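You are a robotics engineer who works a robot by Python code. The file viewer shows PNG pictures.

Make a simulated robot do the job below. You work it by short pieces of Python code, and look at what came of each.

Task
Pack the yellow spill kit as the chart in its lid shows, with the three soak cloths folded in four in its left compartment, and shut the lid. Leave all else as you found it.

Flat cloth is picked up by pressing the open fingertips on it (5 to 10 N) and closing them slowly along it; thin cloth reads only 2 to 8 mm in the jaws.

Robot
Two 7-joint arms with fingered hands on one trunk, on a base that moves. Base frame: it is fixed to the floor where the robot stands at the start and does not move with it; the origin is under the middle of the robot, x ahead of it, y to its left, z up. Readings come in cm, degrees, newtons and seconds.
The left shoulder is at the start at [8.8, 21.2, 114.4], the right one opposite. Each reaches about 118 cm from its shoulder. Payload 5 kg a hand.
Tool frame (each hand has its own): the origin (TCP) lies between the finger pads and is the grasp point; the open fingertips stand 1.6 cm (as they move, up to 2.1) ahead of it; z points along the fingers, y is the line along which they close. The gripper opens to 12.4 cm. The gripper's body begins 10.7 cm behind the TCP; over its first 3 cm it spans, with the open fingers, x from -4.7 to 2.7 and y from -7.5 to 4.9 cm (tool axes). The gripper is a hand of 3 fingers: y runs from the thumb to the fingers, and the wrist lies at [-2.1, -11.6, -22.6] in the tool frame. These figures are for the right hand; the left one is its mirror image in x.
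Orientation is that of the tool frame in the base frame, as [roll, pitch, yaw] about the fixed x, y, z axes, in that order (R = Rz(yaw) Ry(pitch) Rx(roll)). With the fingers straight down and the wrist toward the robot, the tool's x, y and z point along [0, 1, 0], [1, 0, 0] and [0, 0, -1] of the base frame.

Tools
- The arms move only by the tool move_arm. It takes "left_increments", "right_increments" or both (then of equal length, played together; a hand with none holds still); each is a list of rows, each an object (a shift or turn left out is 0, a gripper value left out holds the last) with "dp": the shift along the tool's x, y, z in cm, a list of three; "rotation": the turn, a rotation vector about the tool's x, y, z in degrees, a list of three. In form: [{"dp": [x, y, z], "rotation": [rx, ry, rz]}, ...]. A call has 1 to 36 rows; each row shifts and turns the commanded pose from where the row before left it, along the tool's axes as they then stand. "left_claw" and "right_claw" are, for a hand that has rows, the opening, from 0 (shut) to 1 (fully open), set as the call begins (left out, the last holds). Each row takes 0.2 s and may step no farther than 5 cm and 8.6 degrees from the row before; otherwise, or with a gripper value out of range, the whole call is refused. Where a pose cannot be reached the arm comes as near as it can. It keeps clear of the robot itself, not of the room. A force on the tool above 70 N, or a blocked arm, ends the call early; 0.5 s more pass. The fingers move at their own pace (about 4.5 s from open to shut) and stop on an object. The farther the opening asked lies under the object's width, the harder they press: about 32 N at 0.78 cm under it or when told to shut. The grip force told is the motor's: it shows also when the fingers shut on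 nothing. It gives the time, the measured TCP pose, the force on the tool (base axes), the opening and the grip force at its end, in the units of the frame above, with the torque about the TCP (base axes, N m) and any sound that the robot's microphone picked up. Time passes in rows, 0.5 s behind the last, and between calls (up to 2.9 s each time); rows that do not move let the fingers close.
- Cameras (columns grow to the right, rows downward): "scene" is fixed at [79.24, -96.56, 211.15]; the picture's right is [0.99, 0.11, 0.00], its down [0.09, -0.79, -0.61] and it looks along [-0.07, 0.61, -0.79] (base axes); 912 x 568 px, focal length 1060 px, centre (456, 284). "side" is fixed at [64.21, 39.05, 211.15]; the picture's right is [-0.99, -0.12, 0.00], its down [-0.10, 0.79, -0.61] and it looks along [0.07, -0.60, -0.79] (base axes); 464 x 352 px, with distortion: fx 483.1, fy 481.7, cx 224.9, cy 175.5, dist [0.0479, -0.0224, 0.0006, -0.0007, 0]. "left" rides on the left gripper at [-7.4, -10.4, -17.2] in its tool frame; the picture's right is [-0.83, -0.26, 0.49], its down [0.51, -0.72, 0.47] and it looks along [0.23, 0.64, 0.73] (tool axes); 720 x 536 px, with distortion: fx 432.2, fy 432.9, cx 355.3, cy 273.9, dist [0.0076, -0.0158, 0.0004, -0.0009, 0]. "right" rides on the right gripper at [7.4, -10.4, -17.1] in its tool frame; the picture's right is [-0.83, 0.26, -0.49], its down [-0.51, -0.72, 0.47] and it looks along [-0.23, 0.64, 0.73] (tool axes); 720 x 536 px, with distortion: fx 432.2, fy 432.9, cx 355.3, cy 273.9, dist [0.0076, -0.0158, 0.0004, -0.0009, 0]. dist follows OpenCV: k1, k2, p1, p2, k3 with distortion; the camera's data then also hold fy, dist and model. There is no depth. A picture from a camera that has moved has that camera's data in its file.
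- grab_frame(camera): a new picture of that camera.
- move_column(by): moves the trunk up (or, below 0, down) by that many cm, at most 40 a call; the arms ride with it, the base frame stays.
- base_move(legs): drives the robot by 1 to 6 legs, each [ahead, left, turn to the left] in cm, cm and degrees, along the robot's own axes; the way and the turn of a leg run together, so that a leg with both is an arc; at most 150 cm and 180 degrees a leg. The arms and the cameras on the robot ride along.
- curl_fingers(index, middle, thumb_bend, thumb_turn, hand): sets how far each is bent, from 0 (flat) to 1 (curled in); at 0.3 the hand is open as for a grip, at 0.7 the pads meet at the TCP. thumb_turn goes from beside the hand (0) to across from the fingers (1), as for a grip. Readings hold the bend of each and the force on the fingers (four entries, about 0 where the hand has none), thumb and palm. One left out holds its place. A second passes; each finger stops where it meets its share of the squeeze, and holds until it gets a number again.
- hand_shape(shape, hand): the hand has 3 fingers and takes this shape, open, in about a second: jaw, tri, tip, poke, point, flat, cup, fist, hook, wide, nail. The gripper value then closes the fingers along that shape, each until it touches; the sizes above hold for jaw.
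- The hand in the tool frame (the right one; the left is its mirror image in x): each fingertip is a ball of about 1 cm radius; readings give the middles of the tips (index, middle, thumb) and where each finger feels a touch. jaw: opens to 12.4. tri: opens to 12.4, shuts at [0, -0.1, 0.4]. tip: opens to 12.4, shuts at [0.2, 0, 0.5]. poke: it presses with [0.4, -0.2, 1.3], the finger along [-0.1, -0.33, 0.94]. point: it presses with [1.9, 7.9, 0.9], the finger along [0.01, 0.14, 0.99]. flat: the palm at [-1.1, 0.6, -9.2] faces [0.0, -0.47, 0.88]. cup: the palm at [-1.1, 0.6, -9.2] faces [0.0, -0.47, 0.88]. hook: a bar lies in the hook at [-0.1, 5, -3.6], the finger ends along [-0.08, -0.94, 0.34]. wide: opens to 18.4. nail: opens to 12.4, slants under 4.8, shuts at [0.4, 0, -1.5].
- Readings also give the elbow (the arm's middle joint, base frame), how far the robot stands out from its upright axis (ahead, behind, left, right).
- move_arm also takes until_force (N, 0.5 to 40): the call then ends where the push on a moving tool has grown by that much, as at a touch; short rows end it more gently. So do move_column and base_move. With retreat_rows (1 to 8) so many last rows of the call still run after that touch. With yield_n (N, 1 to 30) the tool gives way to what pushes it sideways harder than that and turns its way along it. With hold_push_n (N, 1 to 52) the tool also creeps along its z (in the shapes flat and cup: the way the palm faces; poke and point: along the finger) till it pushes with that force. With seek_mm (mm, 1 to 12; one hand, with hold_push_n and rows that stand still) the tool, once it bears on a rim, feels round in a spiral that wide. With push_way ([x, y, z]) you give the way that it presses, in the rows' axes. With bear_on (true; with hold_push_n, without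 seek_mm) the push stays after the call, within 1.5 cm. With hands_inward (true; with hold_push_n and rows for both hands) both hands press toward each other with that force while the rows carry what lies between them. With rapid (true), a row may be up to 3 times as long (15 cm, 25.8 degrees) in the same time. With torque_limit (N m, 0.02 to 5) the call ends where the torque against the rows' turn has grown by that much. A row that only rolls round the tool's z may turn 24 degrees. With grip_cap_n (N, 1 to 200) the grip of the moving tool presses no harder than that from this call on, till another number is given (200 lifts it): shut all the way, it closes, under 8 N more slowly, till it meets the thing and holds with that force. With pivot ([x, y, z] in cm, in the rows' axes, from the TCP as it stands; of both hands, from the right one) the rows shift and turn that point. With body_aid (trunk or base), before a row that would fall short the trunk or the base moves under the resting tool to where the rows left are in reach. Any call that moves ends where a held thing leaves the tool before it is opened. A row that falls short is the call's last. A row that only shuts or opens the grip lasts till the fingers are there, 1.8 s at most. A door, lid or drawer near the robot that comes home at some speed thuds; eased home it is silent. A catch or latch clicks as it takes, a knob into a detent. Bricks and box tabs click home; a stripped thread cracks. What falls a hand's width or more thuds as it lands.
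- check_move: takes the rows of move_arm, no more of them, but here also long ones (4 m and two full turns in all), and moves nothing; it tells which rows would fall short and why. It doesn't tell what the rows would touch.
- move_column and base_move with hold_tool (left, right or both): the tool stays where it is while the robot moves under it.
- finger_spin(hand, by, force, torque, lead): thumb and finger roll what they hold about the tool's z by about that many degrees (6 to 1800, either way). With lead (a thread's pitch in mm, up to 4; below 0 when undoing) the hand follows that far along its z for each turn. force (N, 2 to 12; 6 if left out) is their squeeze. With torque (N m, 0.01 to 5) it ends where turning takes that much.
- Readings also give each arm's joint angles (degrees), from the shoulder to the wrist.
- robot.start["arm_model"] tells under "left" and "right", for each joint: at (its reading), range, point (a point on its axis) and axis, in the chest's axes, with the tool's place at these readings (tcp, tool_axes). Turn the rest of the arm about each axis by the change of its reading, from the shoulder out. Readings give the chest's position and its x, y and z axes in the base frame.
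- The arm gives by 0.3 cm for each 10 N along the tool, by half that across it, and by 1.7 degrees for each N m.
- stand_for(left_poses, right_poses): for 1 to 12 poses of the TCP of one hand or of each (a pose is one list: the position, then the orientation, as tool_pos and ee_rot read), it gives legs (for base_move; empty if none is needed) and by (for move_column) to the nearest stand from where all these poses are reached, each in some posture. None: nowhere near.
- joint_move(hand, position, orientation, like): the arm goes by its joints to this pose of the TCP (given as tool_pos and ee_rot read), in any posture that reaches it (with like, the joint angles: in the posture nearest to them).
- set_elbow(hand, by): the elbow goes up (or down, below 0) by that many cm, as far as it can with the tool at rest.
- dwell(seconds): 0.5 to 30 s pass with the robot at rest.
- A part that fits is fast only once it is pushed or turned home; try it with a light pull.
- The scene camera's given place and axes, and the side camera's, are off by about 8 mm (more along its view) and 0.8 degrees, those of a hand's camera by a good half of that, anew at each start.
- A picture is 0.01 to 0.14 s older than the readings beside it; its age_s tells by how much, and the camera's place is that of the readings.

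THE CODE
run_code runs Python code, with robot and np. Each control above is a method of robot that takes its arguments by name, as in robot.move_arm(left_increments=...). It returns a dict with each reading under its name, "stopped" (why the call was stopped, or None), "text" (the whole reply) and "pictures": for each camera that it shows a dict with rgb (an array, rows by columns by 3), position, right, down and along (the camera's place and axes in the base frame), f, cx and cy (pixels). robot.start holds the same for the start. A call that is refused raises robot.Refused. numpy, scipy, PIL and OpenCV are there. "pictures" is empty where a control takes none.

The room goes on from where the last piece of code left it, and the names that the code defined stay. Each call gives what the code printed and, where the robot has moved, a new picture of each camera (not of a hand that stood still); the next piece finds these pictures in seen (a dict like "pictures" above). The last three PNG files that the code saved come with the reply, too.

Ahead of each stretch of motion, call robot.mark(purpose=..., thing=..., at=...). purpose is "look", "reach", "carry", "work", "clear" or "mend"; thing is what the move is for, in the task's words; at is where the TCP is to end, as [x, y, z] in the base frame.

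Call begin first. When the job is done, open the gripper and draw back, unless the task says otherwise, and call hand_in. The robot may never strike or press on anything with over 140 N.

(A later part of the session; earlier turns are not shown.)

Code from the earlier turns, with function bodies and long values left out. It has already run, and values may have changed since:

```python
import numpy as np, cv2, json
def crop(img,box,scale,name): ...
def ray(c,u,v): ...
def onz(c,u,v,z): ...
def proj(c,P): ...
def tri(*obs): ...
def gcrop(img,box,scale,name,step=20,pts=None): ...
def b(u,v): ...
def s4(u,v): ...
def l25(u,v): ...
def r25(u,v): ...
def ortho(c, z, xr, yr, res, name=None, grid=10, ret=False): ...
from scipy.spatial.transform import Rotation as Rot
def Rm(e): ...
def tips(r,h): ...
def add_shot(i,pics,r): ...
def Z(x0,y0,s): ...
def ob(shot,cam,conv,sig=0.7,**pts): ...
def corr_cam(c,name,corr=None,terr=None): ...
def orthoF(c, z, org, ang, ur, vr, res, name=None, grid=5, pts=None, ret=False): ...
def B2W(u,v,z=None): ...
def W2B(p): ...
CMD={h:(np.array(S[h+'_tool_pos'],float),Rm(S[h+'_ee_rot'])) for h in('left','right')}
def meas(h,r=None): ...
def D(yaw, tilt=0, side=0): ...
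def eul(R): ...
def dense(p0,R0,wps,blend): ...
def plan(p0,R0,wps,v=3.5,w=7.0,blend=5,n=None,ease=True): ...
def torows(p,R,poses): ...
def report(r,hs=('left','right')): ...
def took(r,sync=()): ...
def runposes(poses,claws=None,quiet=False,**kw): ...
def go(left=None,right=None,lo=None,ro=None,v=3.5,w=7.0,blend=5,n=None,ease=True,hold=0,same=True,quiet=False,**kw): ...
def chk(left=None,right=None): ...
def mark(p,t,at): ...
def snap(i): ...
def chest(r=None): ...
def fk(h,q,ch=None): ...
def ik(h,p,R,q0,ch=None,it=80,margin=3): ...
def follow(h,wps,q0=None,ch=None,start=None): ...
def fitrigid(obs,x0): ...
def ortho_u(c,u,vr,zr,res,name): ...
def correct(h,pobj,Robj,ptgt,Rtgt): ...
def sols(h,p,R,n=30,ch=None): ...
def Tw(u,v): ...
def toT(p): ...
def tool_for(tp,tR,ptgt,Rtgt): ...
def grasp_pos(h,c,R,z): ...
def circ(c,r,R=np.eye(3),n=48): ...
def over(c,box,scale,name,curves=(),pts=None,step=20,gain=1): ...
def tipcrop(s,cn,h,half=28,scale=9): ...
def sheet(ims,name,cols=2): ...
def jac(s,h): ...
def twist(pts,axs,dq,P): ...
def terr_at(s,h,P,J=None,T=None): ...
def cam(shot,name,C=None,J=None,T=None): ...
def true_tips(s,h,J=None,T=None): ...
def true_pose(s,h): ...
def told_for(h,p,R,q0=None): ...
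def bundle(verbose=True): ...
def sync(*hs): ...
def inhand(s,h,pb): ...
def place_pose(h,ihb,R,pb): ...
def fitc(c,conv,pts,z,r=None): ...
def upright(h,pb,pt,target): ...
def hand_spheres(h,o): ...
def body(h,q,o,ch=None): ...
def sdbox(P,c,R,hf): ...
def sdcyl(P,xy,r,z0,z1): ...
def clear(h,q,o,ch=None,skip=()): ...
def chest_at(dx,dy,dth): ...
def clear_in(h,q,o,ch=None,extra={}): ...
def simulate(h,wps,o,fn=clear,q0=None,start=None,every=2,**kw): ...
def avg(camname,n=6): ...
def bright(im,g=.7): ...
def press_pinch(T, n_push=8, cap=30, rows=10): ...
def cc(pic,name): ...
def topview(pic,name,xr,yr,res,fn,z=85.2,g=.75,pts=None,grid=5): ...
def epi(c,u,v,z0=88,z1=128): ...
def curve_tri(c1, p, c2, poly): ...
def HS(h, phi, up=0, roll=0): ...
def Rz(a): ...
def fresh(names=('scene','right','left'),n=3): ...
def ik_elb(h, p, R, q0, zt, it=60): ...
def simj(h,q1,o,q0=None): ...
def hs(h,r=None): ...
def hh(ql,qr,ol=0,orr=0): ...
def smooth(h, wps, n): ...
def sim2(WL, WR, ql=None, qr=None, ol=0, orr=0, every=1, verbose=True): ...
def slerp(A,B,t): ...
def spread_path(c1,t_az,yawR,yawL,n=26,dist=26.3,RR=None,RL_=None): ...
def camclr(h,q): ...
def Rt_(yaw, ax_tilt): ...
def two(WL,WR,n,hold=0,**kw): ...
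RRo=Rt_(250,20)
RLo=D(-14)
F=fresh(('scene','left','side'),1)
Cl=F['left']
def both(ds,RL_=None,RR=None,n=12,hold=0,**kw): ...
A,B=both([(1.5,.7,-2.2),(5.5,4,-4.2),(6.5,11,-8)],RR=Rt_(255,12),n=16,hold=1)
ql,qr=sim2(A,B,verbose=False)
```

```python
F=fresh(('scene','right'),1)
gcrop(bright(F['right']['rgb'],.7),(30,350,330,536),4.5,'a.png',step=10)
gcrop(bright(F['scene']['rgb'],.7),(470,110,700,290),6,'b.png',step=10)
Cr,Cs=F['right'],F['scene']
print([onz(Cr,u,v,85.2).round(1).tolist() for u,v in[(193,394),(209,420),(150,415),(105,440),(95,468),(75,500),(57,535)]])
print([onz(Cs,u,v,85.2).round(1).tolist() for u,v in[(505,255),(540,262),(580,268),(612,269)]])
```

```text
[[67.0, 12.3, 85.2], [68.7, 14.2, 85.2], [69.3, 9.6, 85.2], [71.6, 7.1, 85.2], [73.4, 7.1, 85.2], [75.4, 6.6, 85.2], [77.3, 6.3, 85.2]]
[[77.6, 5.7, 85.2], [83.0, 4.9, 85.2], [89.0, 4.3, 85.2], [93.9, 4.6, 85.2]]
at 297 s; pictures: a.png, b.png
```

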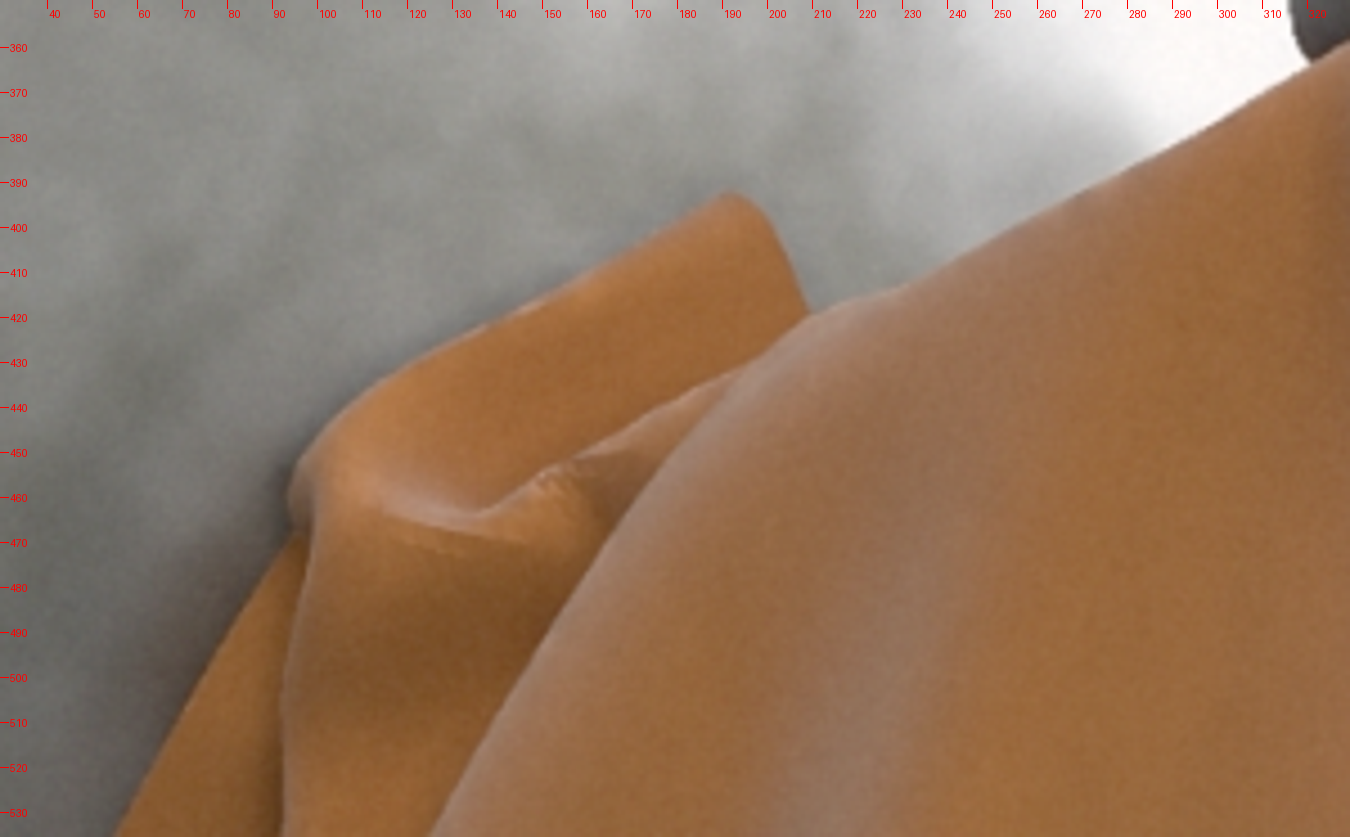

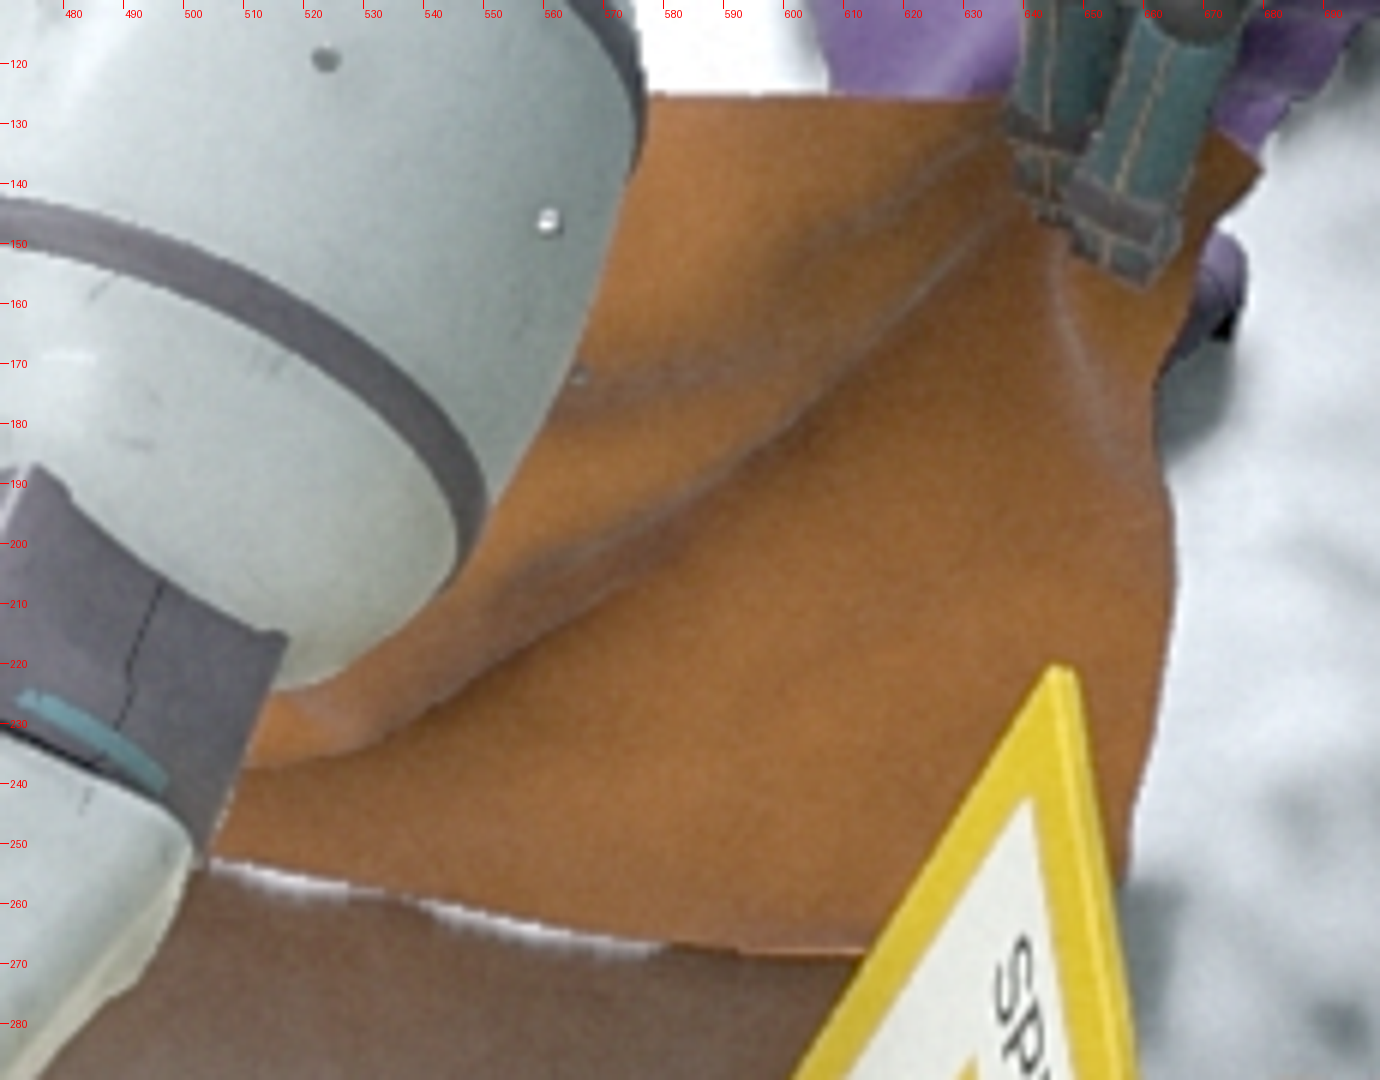

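```python
Ry=lambda a:Rot.from_euler('y',a,degrees=True).as_matrix()
RL2=Ry(-20)@D(-10);RR2=Rt_(255,10)
print(RL2[:,2])
A,B=two([(np.array([95,8,117.]),slerp(CMD['left'][1],RL2,.6)),(np.array([88.3,0,124.5]),RL2)],[(np.array([68.7,8,112.]),RR2),(np.array([62.7,0,116.5]),RR2)],16,3)
ql,qr=sim2(A,B,verbose=False);print(camclr('right',qr),camclr('left',ql),max(np.linalg.norm(a[0]-b[0]) for a,b in zip(A,B)))
mark('mend','orange soak cloth',A[-1][0].round(1).tolist())
r=runposes({'left':A,'right':B});hs('left');hs('right')
```

```text
[ 0.34 -0.   -0.94]
{'Lwall': (5.8, 0), 'hh': (3.0, 15), 'ikL': (-0.0, 0), 'ikR': (-0.0, 0)}
-4.4 0.3 27.202882232930428
left pos [ 88.25   0.12 124.66] rot [-176.3  -19.9  -10.6] F [ 0.1 -0.1 -1. ] T [-0.06  0.08 -0.02] open 0.0 grip 30.1 elb [ 63.  42. 124.] q [109.  32. -55.  95.  95. -85. -44.]
right pos [ 62.71   0.01 116.57] rot [ 177.2    9.4 -105.3] F [-0.3 -0.2 -0.3] T [ 0.06 -0.01 -0.06] open 0.0 grip 30.1 elb [ 63. -44. 121.] q [105.  29. -62. 110. 129. -99. -77.]
  | left joints allow a turn about the tool's z of: [140.0, -60.0] | right joints allow a turn about the tool's z of: [260.0, -100.0]
left open 0.0 grip 30.1 tips [[-0.87, 0.36, 0.39], [1.06, 0.68, 0.7], [0.25, -0.64, 0.4]] d 1.5 1.58 [0.1, 0.0, 0.1, 0.1, 0.0, 0.1]
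right open 0.0 grip 30.1 tips [[1.05, 0.87, 0.61], [-1.88, 0.18, 0.43], [0.12, -0.2, 0.27]] d 1.46 2.04 [0.0, 0.0, 0.0, 0.0, 0.0, 0.1]
at 301 s; pictures: scene, right, left, side
```

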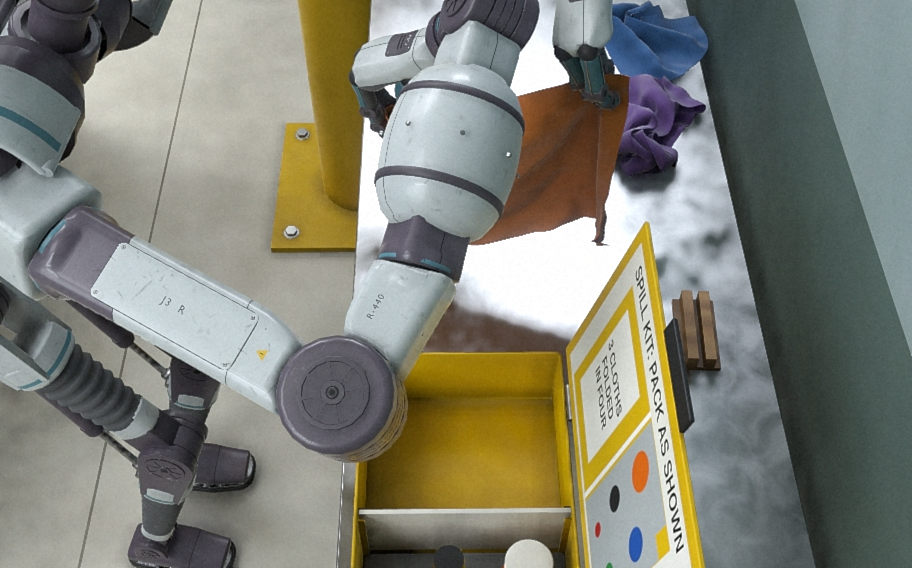

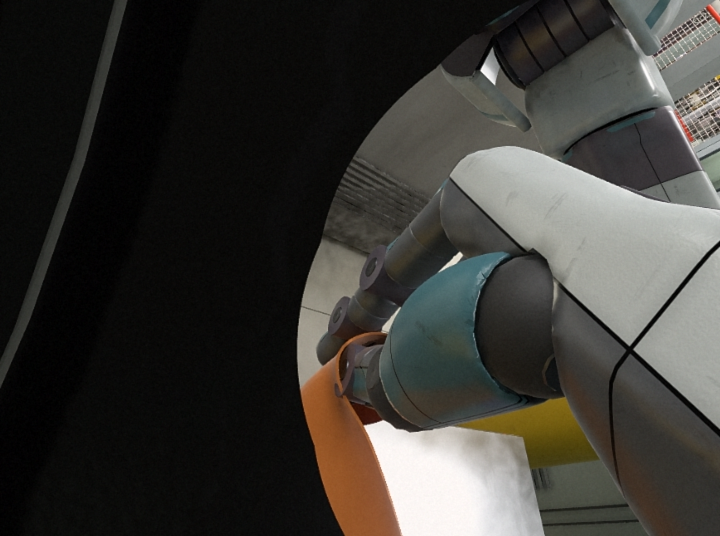

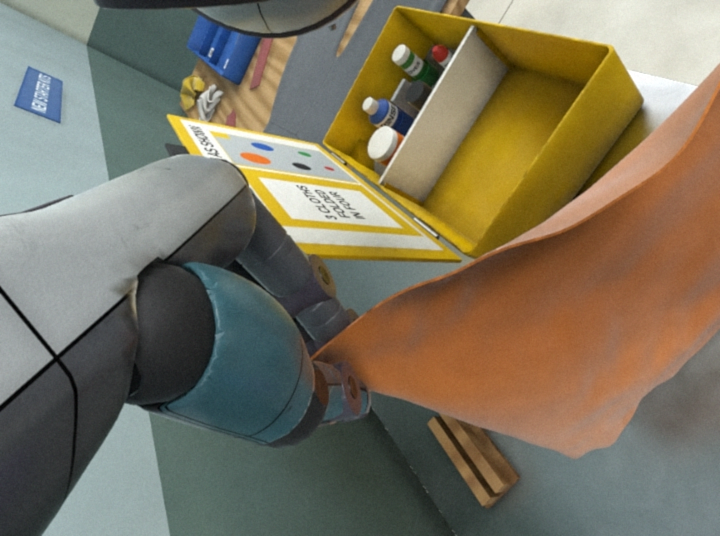

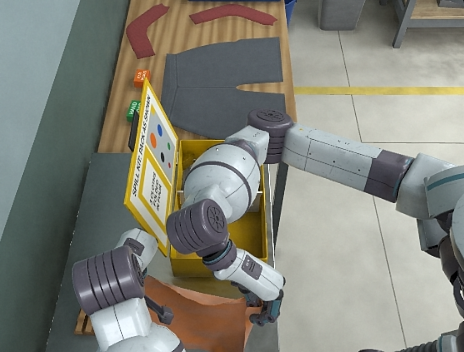

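```python
F=fresh(('side',),2)
gcrop(bright(F['side']['rgb'],.7),(130,265,300,352),7,'c.png',step=10)
print(proj(F['side'],[[62.7,0,116.5],[62.7,0,100],[62.7,0,88],[66,0,88],[66,-3,88]]).round(0))
```

```text
[[255. 307.]
 [252. 335.]
 [250. 351.]
 [237. 350.]
 [238. 338.]]
at 302 s; pictures: c.png
```

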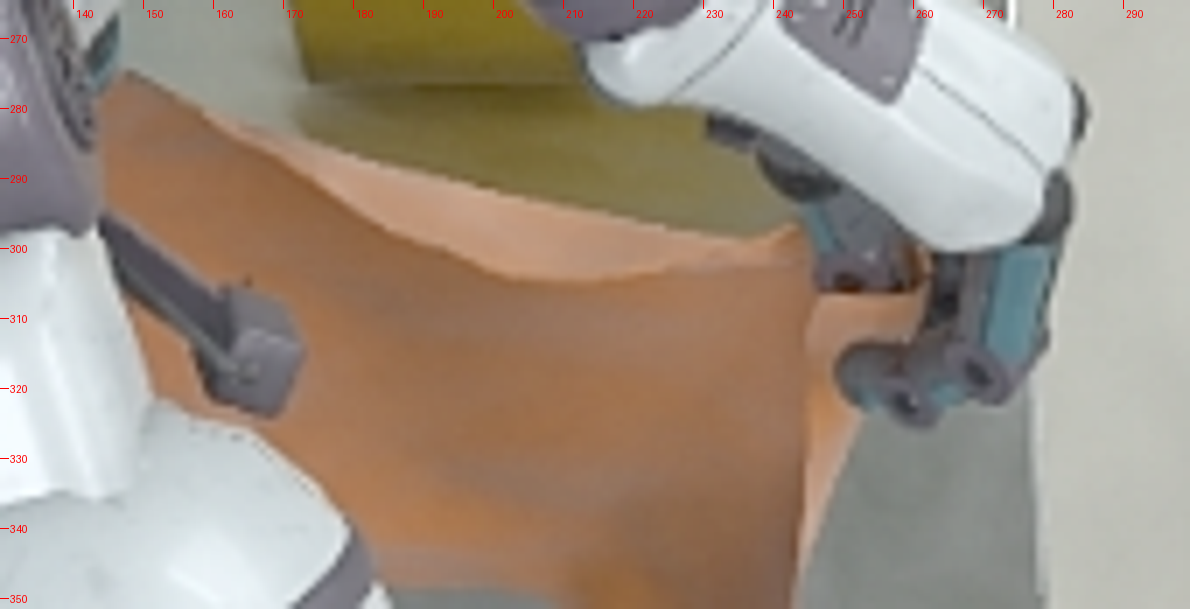

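```python
RL3=D(0,0,0);RL3=Ry(-10)@D(-5);RR3=Rt_(252,18)
WR=[(np.array(p,float),slerp(RR2,RR3,t)) for p,t in[((62.5,-.5,112),.2),((67.5,0,109.3),.5),((69,4,107.3),.8),((68.5,11.5,104),1)]]
WL=[(np.array(p,float),slerp(RL2,RL3,t)) for p,t in[((88.2,-.5,119.5),.1),((93.8,0,114.3),.4),((95.7,4,109.3),.8),((95.3,11.5,104),1)]]
def multi(WL,WR,ns,hold=0,sm=2):
    # both hands through matching way points, ns rows for each leg, lightly smoothed
    out=[]
    for h,W in(('left',WL),('right',WR)):
        P=[CMD[h]]+list(W);seq=[P[0]]
        for (a,b,n) in zip(P[:-1],P[1:],ns): seq+=[(a[0]+(b[0]-a[0])*k/n,slerp(a[1],b[1],k/n)) for k in range(1,n+1)]
        for _ in range(sm):
            e=[seq[0]]+seq+[seq[-1]]
            seq=[seq[0]]+[((e[i][0]+e[i+1][0])/2,slerp(e[i][1],e[i+1][1],.5)) for i in range(1,len(e)-1)]+[seq[-1]]
            seq=[seq[0]]+seq[1:-1]+([seq[-1]] if np.linalg.norm(seq[-1][0]-seq[-2][0])>1e-6 else [])
        out.append(seq[1:])
    m=max(map(len,out));return [o+[o[-1]]*(m-len(o)+hold) for o in out]
A,B=multi(WL,WR,[3,4,3,5],1)
print(np.array([a[0] for a in A]).round(1).tolist(),max(np.linalg.norm(a[0]-b[0]) for a,b in zip(A,B)))
ql,qr=sim2(A,B,verbose=False);print(camclr('right',qr),camclr('left',ql))
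mark('work','orange soak cloth',A[-1][0].round(1).tolist())
r=runposes({'left':A,'right':B});hs('left');hs('right')
```

```text
[[88.3, -0.0, 124.1], [88.3, -0.2, 122.8], [88.2, -0.3, 121.2], [88.6, -0.4, 119.6], [89.6, -0.4, 118.2], [91.0, -0.2, 116.9], [92.4, -0.1, 115.6], [93.6, 0.3, 114.2], [94.4, 1.3, 112.6], [95.1, 2.7, 111.0], [95.5, 4.0, 109.5], [95.6, 5.5, 108.2], [95.5, 7.0, 107.2], [95.5, 8.5, 106.1], [95.4, 10.0, 105.1], [95.3, 11.1, 104.3], [95.3, 11.5, 104.0], [95.3, 11.5, 104.0]] 26.816446549749184
{'hh': (3.0, 0), 'ikL': (-0.0, 0), 'ikR': (-0.0, 0)}
-1.8 -0.2
left pos [ 95.34  11.69 104.23] rot [-179.   -10.5   -5. ] F [ 0.4  0.3 -0.7] T [-0.08  0.07 -0.07] open 0.0 grip 30.1 elb [ 58.  46. 115.] q [ 95.  38. -56.  82.  96. -80. -60.]
right pos [ 68.56  11.49 104.14] rot [ 174.2   17.1 -108.9] F [-0.5 -0.2 -0.3] T [-0.01 -0.03 -0.03] open 0.0 grip 30.5 elb [ 64. -36. 113.] q [ 96.  20. -67.  99. 116. -90. -88.]
  | left joints allow a turn about the tool's z of: [120.0, -60.0] | right joints allow a turn about the tool's z of: [230.0, -100.0]
  off target left [0.04 0.19 0.23]
left open 0.0 grip 30.1 tips [[-0.77, 0.31, 0.38], [1.06, 0.68, 0.7], [0.17, -0.73, 0.4]] d 1.4 1.69 [0.1, 0.1, 0.0, 0.0, 0.1, 0.1]
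right open 0.0 grip 30.5 tips [[1.04, 0.92, 0.58], [-1.88, 0.18, 0.43], [0.12, -0.2, 0.27]] d 1.48 2.04 [0.0, 0.0, 0.1, 0.1, 0.0, 0.0]
at 306 s; pictures: scene, right, left, side
```

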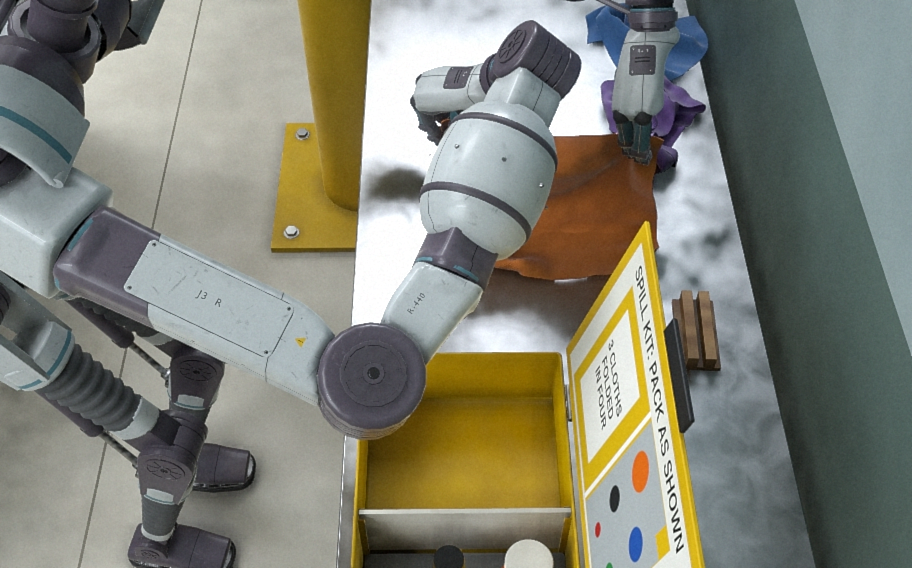

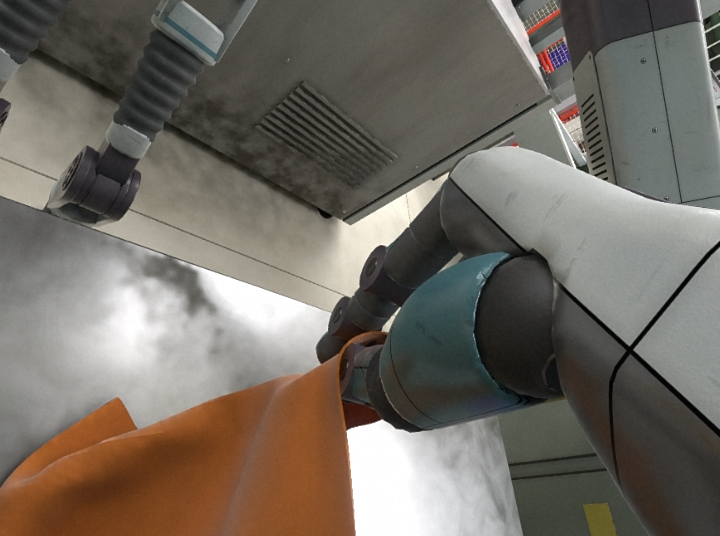

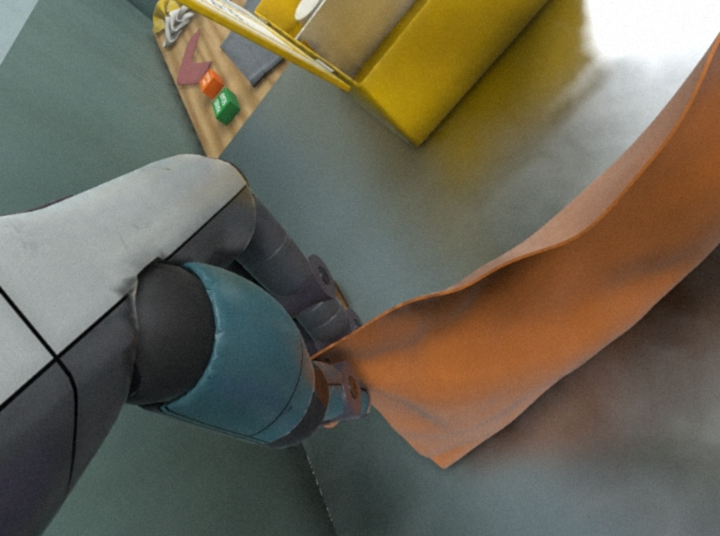

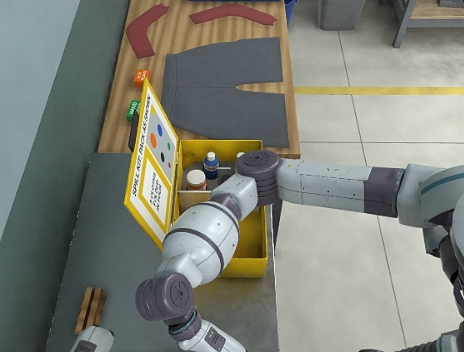

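```python
F=fresh(('scene','right','left'),1)
gcrop(bright(F['right']['rgb'],.7),(0,350,300,536),4.5,'a.png',step=10)
gcrop(bright(F['scene']['rgb'],.7),(470,120,700,300),6,'b.png',step=10)
Cr,Cs,Cl=F['right'],F['scene'],F['left']
print([onz(Cr,u,v,85.2).round(1).tolist() for u,v in[(119,398),(137,428),(70,428),(25,460),(2,487)]])
print([onz(Cs,u,v,85.2).round(1).tolist() for u,v in[(497,267),(525,276),(555,279),(580,278),(608,274),(657,240),(655,210)]])
print([onz(Cl,u,v,86).round(1).tolist() for u,v in[(445,468),(520,417),(630,328),(719,242)]])
```

```text
[[66.5, 8.3, 85.2], [68.2, 10.0, 85.2], [68.9, 5.9, 85.2], [71.0, 4.2, 85.2], [72.5, 3.6, 85.2]]
[[76.5, 3.3, 85.2], [80.8, 1.9, 85.2], [85.4, 1.8, 85.2], [89.1, 2.4, 85.2], [93.3, 3.5, 85.2], [100.8, 11.0, 85.2], [100.6, 17.2, 85.2]]
[[100.7, 12.0, 86.0], [93.4, 12.0, 86.0], [83.5, 11.3, 86.0], [75.8, 10.0, 86.0]]
at 306 s; pictures: a.png, b.png
```

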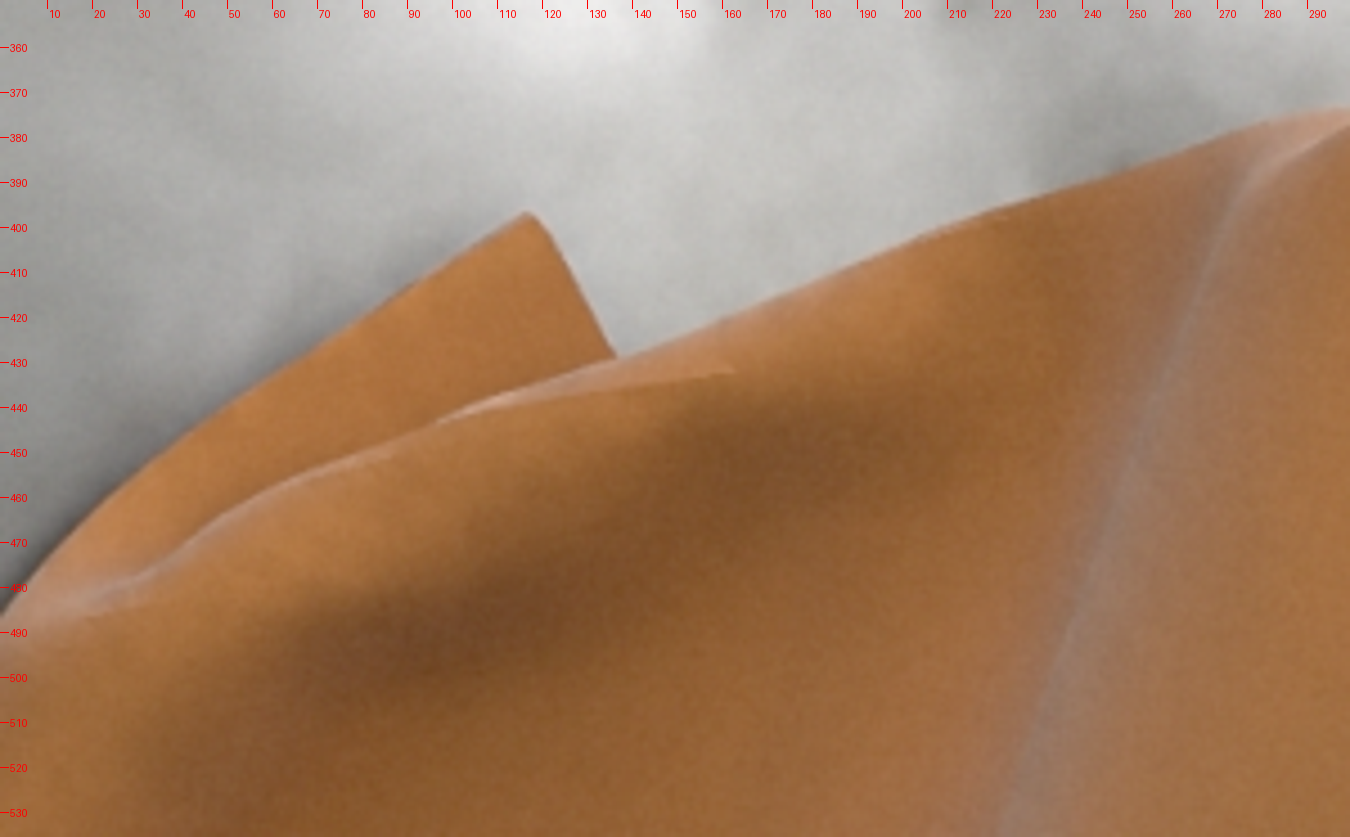

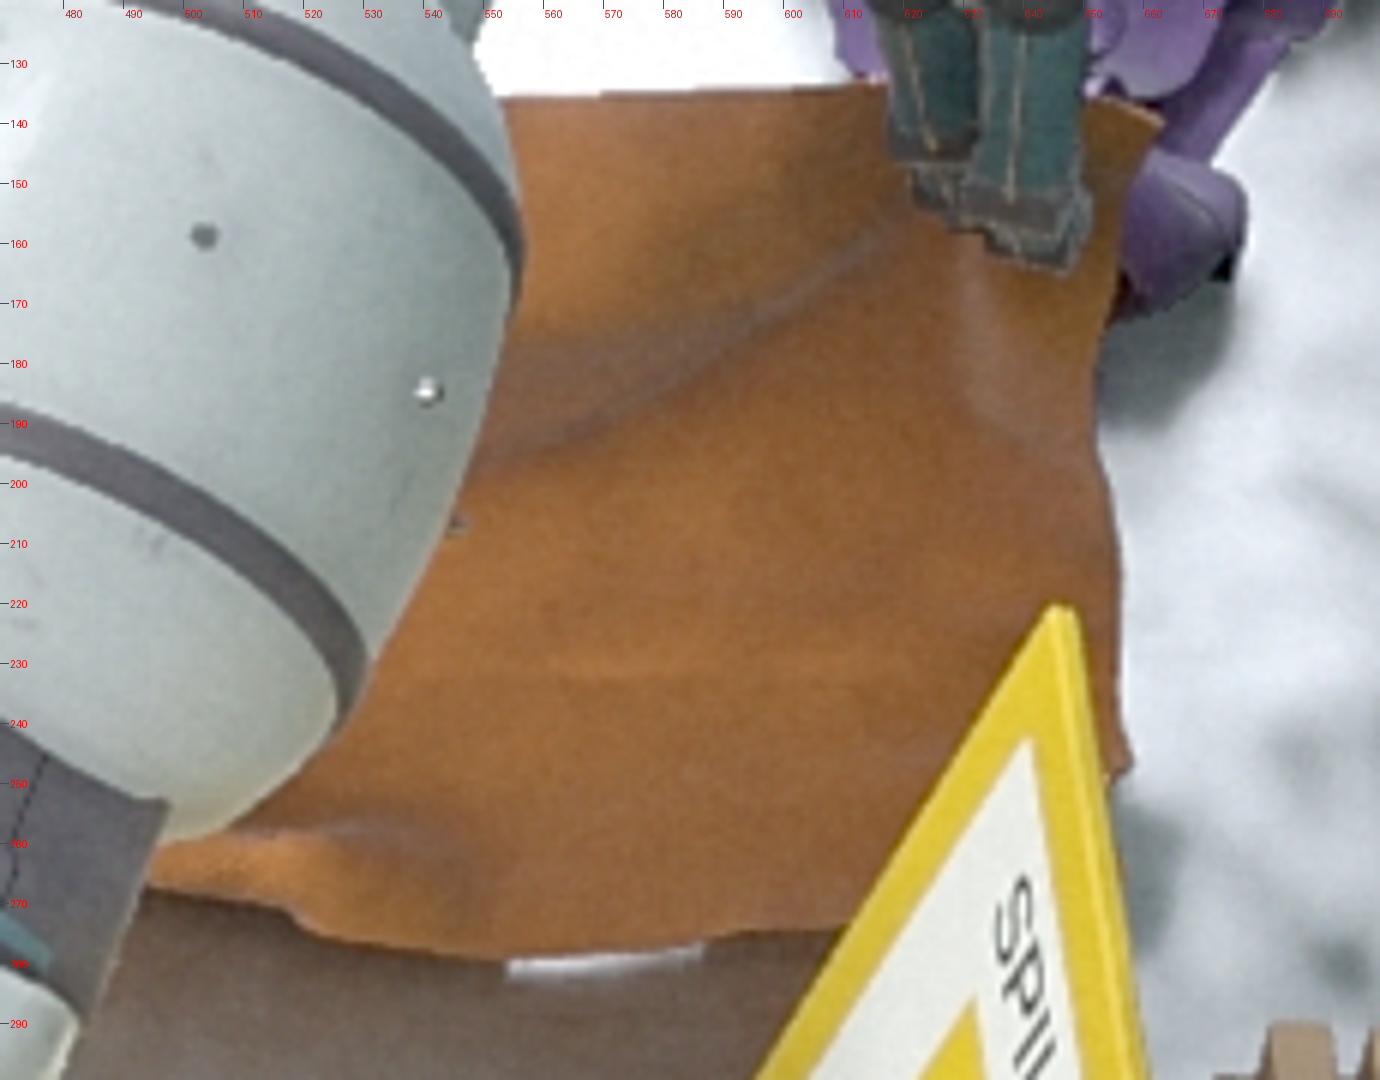

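```python
A,B=both([(.3,12.5,-8.3)],RR=Rt_(255,22),n=11,hold=1)
ql,qr=sim2(A,B,verbose=False);print(camclr('right',qr),camclr('left',ql))
mark('work','orange soak cloth',A[-1][0].round(1).tolist())
r=runposes({'left':A,'right':B});hs('left');hs('right')
F=fresh(('scene','right'),1)
gcrop(bright(F['scene']['rgb'],.7),(420,120,700,300),5,'b.png',step=10)
```

```text
{'Rbox': (5.0, 10), 'ikL': (-0.0, 0), 'ikR': (-0.0, 0)}
0.1 -0.4
left pos [95.63 24.17 95.98] rot [-179.   -10.5   -5. ] F [ 0.1  0.1 -0.6] T [-0.04  0.02 -0.05] open 0.0 grip 30.1 elb [ 53.  51. 112.] q [ 88.  45. -55.  77.  99. -79. -74.]
right pos [68.91 24.02 95.83] rot [ 174.2   21.4 -106.1] F [-0.9 -0.4 -0.1] T [ 0.01 -0.09 -0.09] open 0.0 grip 30.3 elb [ 65. -26. 108.] q [ 91.   7. -72.  87. 108. -84. -97.]
  | left joints allow a turn about the tool's z of: [110.0, -70.0] | right joints allow a turn about the tool's z of: [190.0, -100.0]
  off target left [0.03 0.17 0.28]
left open 0.0 grip 30.1 tips [[-0.77, 0.31, 0.38], [1.06, 0.68, 0.7], [0.17, -0.73, 0.4]] d 1.4 1.69 [0.0, 0.0, 0.0, 0.0, 0.0, 0.0]
right open 0.0 grip 30.3 tips [[1.04, 0.92, 0.58], [-1.88, 0.18, 0.43], [0.08, -0.05, 0.36]] d 1.38 1.97 [0.0, 0.1, 0.0, 0.0, 0.1, 0.1]
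at 309 s; pictures: scene, right, left, side, b.png
```

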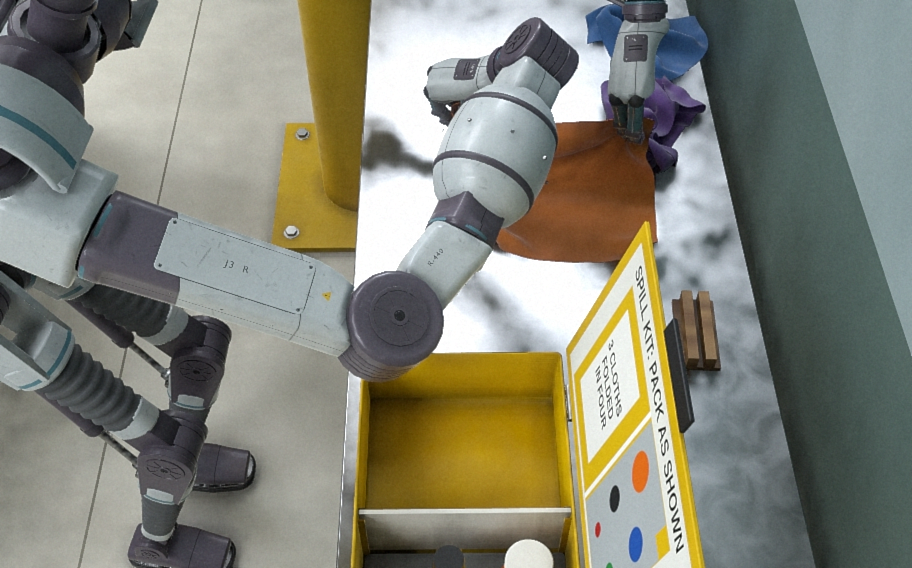

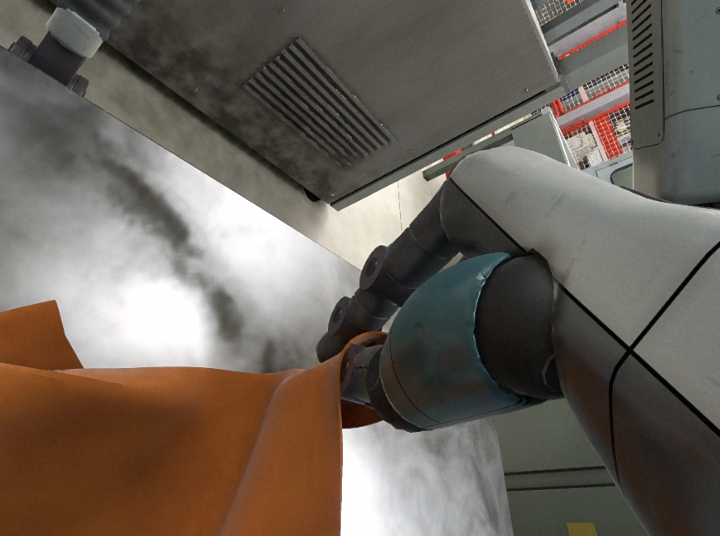

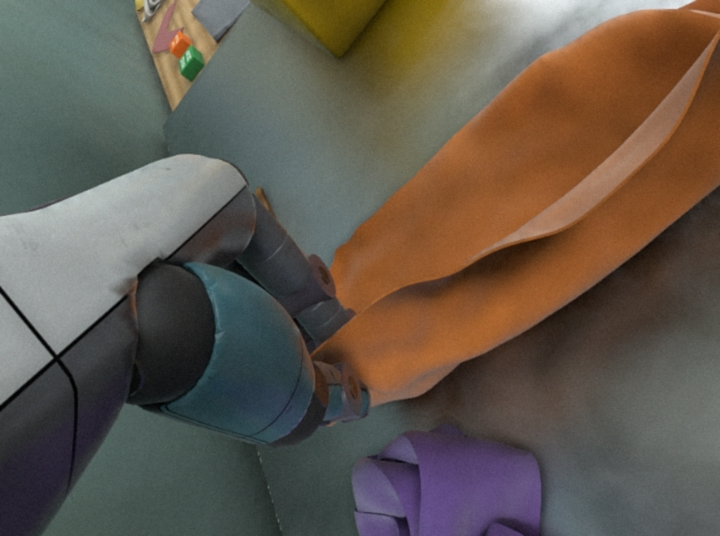

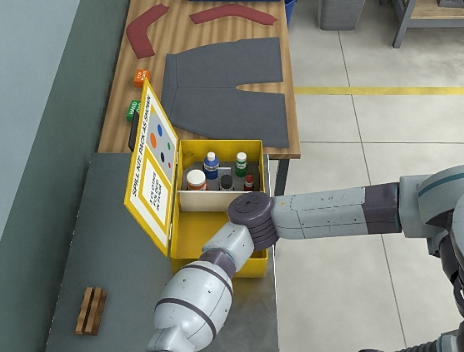

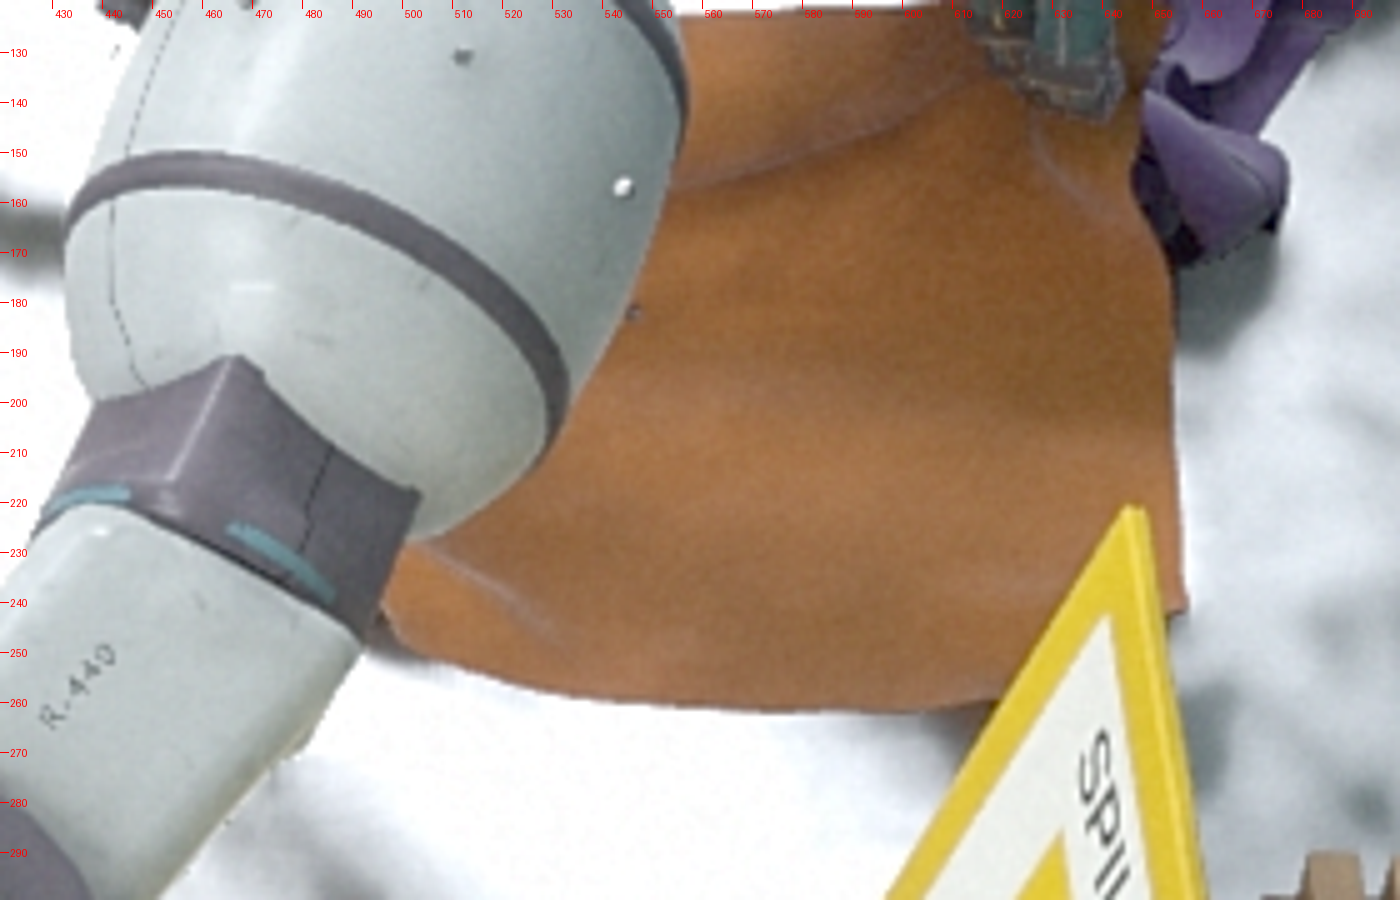

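```python
F=fresh(('scene','right','left'),1)
Cr,Cs,Cl=F['right'],F['scene'],F['left']
print([onz(Cr,u,v,85.2).round(1).tolist() for u,v in[(55,300),(0,311),(66,335),(83,368)]])
print([onz(Cs,u,v,85.2).round(1).tolist() for u,v in[(497,243),(505,251),(530,259),(570,262),(600,262),(618,259),(657,241),(655,200)]])
print(tri((Cs,657,241),(Cl,336,249)))
gcrop(bright(Cl['rgb'],.7),(300,0,720,440),2.6,'a.png',step=20)
```

```text
[[66.3, 14.1, 85.2], [67.7, 12.4, 85.2], [67.7, 15.2, 85.2], [68.9, 16.5, 85.2]]
[[76.2, 8.0, 85.2], [77.5, 6.5, 85.2], [81.4, 5.3, 85.2], [87.5, 5.3, 85.2], [92.1, 5.7, 85.2], [94.8, 6.6, 85.2], [100.8, 10.8, 85.2], [100.7, 19.3, 85.2]]
(array([98.53,  7.79, 87.9 ]), [1.8, 1.8])
at 309 s; pictures: a.png
```

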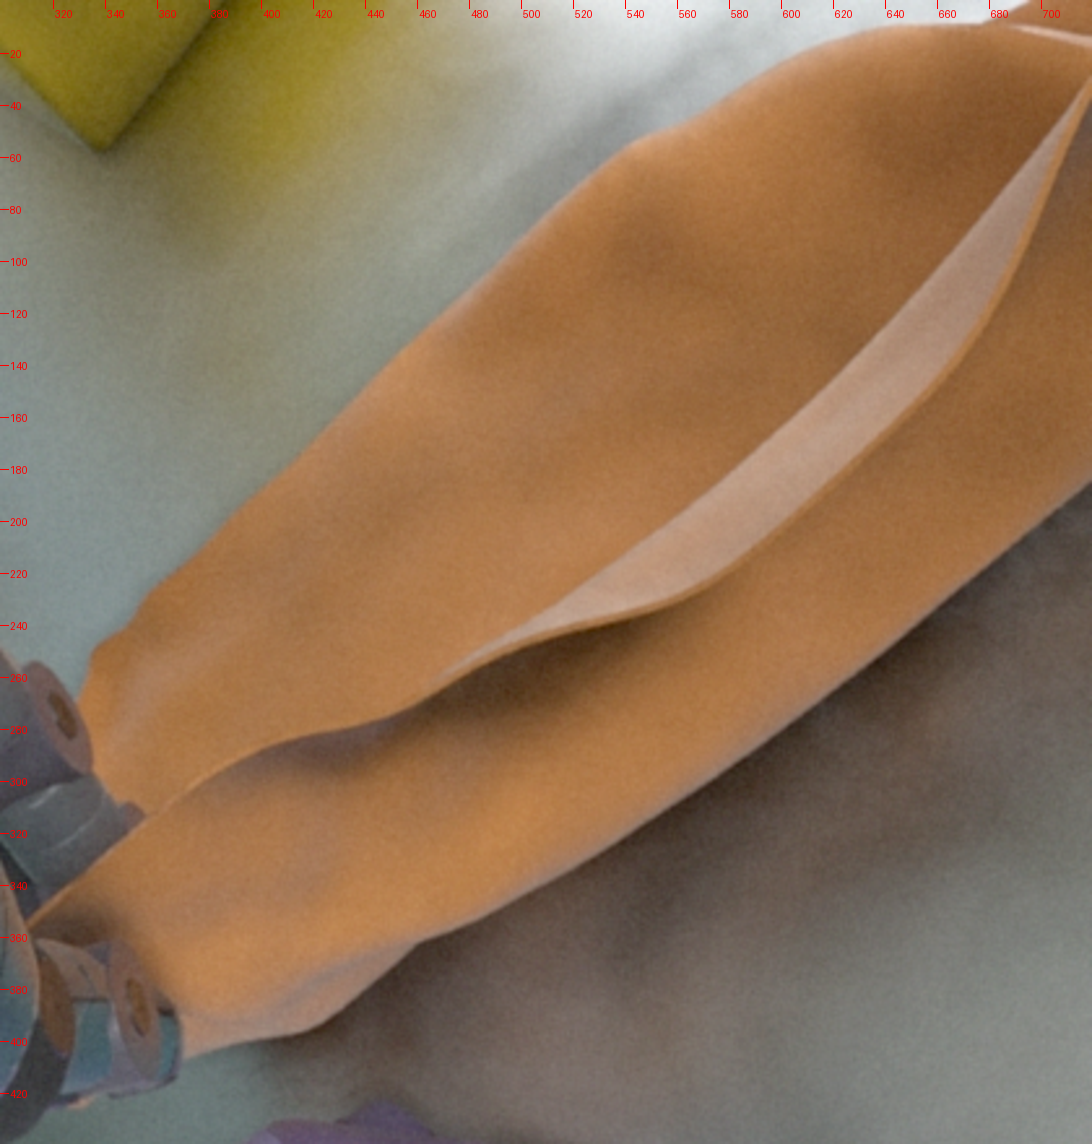

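```python
RL4=D(-5,22);RR4=Rt_(235,15)
WL=[(np.array(p,float),slerp(CMD['left'][1],RL4,t)) for p,t in[((89.5,26,95.2),.3),((85.5,30,92),.7),((84.8,35,88.0),1)]]
WR=[(np.array(p,float),slerp(CMD['right'][1],RR4,t)) for p,t in[((62.8,26,95.2),.3),((58.8,30,92.5),.7),((58.2,34.5,89.5),1)]]
A,B=multi(WL,WR,[4,3,4],1)
ql,qr=sim2(A,B,every=4);print(camclr('right',qr),camclr('left',ql))
print(B2W(-15.7,76,85))
```

```text
0 L [95. 24. 96.] [ 88.  45. -55.  77. 100. -79. -74.] [ 53.  51. 112.] R [68. 24. 96.] [ 91.   7. -72.  87. 108. -84. -96.] [ 65. -26. 108.] hh 9.9
4 L [90. 26. 95.] [ 82.  51. -52.  83. 108. -79. -75.] [ 49.  55. 111.] R [63. 26. 95.] [ 89.   7. -74.  94. 105. -78. -84.] [ 64. -26. 107.] hh 11.1
8 L [85. 31. 91.] [ 74.  55. -48.  78. 120. -82. -84.] [ 45.  57. 109.] R [59. 31. 92.] [ 87.   3. -78.  95.  99. -70. -71.] [ 63. -22. 105.] hh 13.9
12 L [85. 35. 88.] [ 72.  54. -47.  70. 125. -87. -91.] [ 44.  56. 108.] R [58. 34. 90.] [ 86.  -0. -80.  91.  96. -67. -68.] [ 63. -20. 104.] hh 14.8
13 L [85. 35. 88.] [ 72.  54. -47.  70. 125. -87. -91.] [ 44.  56. 108.] R [58. 34. 90.] [ 86.  -0. -80.  91.  96. -67. -68.] [ 63. -20. 104.] hh 14.8
{'Ltable': (1.3, 12), 'Rbox': (1.0, 11), 'Rtable': (3.0, 12), 'ikL': (-0.0, 0), 'ikR': (-0.0, 0)}
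1.7 -1.3
[51.67 32.87 85.  ]
at 309 s; pictures: none, as the robot has not moved
```

```python
RL4=D(-5,20);RR4=Rt_(225,0)
WL=[(np.array(p,float),slerp(CMD['left'][1],RL4,t)) for p,t in[((89.5,26,95.2),.3),((85.5,30,92),.7),((84.8,35,88.0),1)]]
WR=[(np.array(p,float),slerp(CMD['right'][1],RR4,t)) for p,t in[((62.8,26,95.2),.4),((58.8,30,93),.8),((58.4,33.5,91),1)]]
A,B=multi(WL,WR,[4,3,4],0)
ql,qr=sim2(A,B,verbose=False);print(camclr('right',qr),camclr('left',ql))
mark('work','orange soak cloth',A[-1][0].round(1).tolist())
r=runposes({'left':A,'right':B})
mark('clear','orange soak cloth',[84.8,40,98])
r=go(left=[],right=[],n=5,lo=5.5,ro=5.5,quiet=True)
WL=[(CMD['left'][0]+[0,3.5,2.5],RL4),(np.array([82,36,99.]),D(35,8))]
WR=[(CMD['right'][0]+[0,1,5],RR4),(np.array([63,22,102.]),D(180))]
A,B=multi(WL,WR,[3,7],0);ql,qr=sim2(A,B,verbose=False,ol=5.5,orr=5.5)
r=runposes({'left':A,'right':B})
```

```text
{'Ltable': (1.4, 12), 'Rbox': (4.8, 0), 'Rtable': (4.5, 12), 'ikL': (-0.0, 0), 'ikR': (-0.0, 0)}
1.9 -1.2
left pos [84.84 35.24 88.27] rot [160.3  -0.4  -5.1] F [-0.1  0.  -0.4] T [-0.01  0.   -0.02] open 0.0 grip 30.7 elb [ 44.  56. 108.] q [ 72.  54. -47.  71. 123. -87. -90.]
right pos [58.54 33.54 91.13] rot [ 179.7    0.2 -135.1] F [-0.1 -0.1  0. ] T [ 0.01 -0.06  0.04] open 0.0 grip 30.0 elb [ 66. -17. 111.] q [ 96.  -3. -86.  90.  98. -68. -48.]
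  | left joints allow a turn about the tool's z of: [90.0, -240.0] | right joints allow a turn about the tool's z of: [180.0, -90.0]
  off target left [0.04 0.24 0.27]
{'Ltable': (0.6, 0), 'Rtable': (4.9, 0), 'ikL': (-0.0, 0), 'ikR': (-0.0, 0)}
left pos [81.97 36.22 99.32] rot [171.9  -0.3  34.9] F [-0.1  0.2 -0.3] T [-0.05 -0.01 -0.02] open 5.46 grip 0.0 elb [ 34.  64. 118.] q [ 72.  74. -47. 103. 106. -56. -38.]
right pos [ 63.08  22.06 102.07] rot [179.9   0.  179.9] F [-0.2  0.  -0.1] T [ 0.01 -0.03 -0.02] open 5.4 grip 0.1 elb [ 67. -34. 121.] q [108.  17. -86. 114.  80. -58.   8.]
  | left joints allow a turn about the tool's z of: [150.0, -180.0] | right joints allow a turn about the tool's z of: [150.0, -180.0]
  off target left [-0.03  0.22  0.32]
at 317 s; pictures: scene, right, left, side
```

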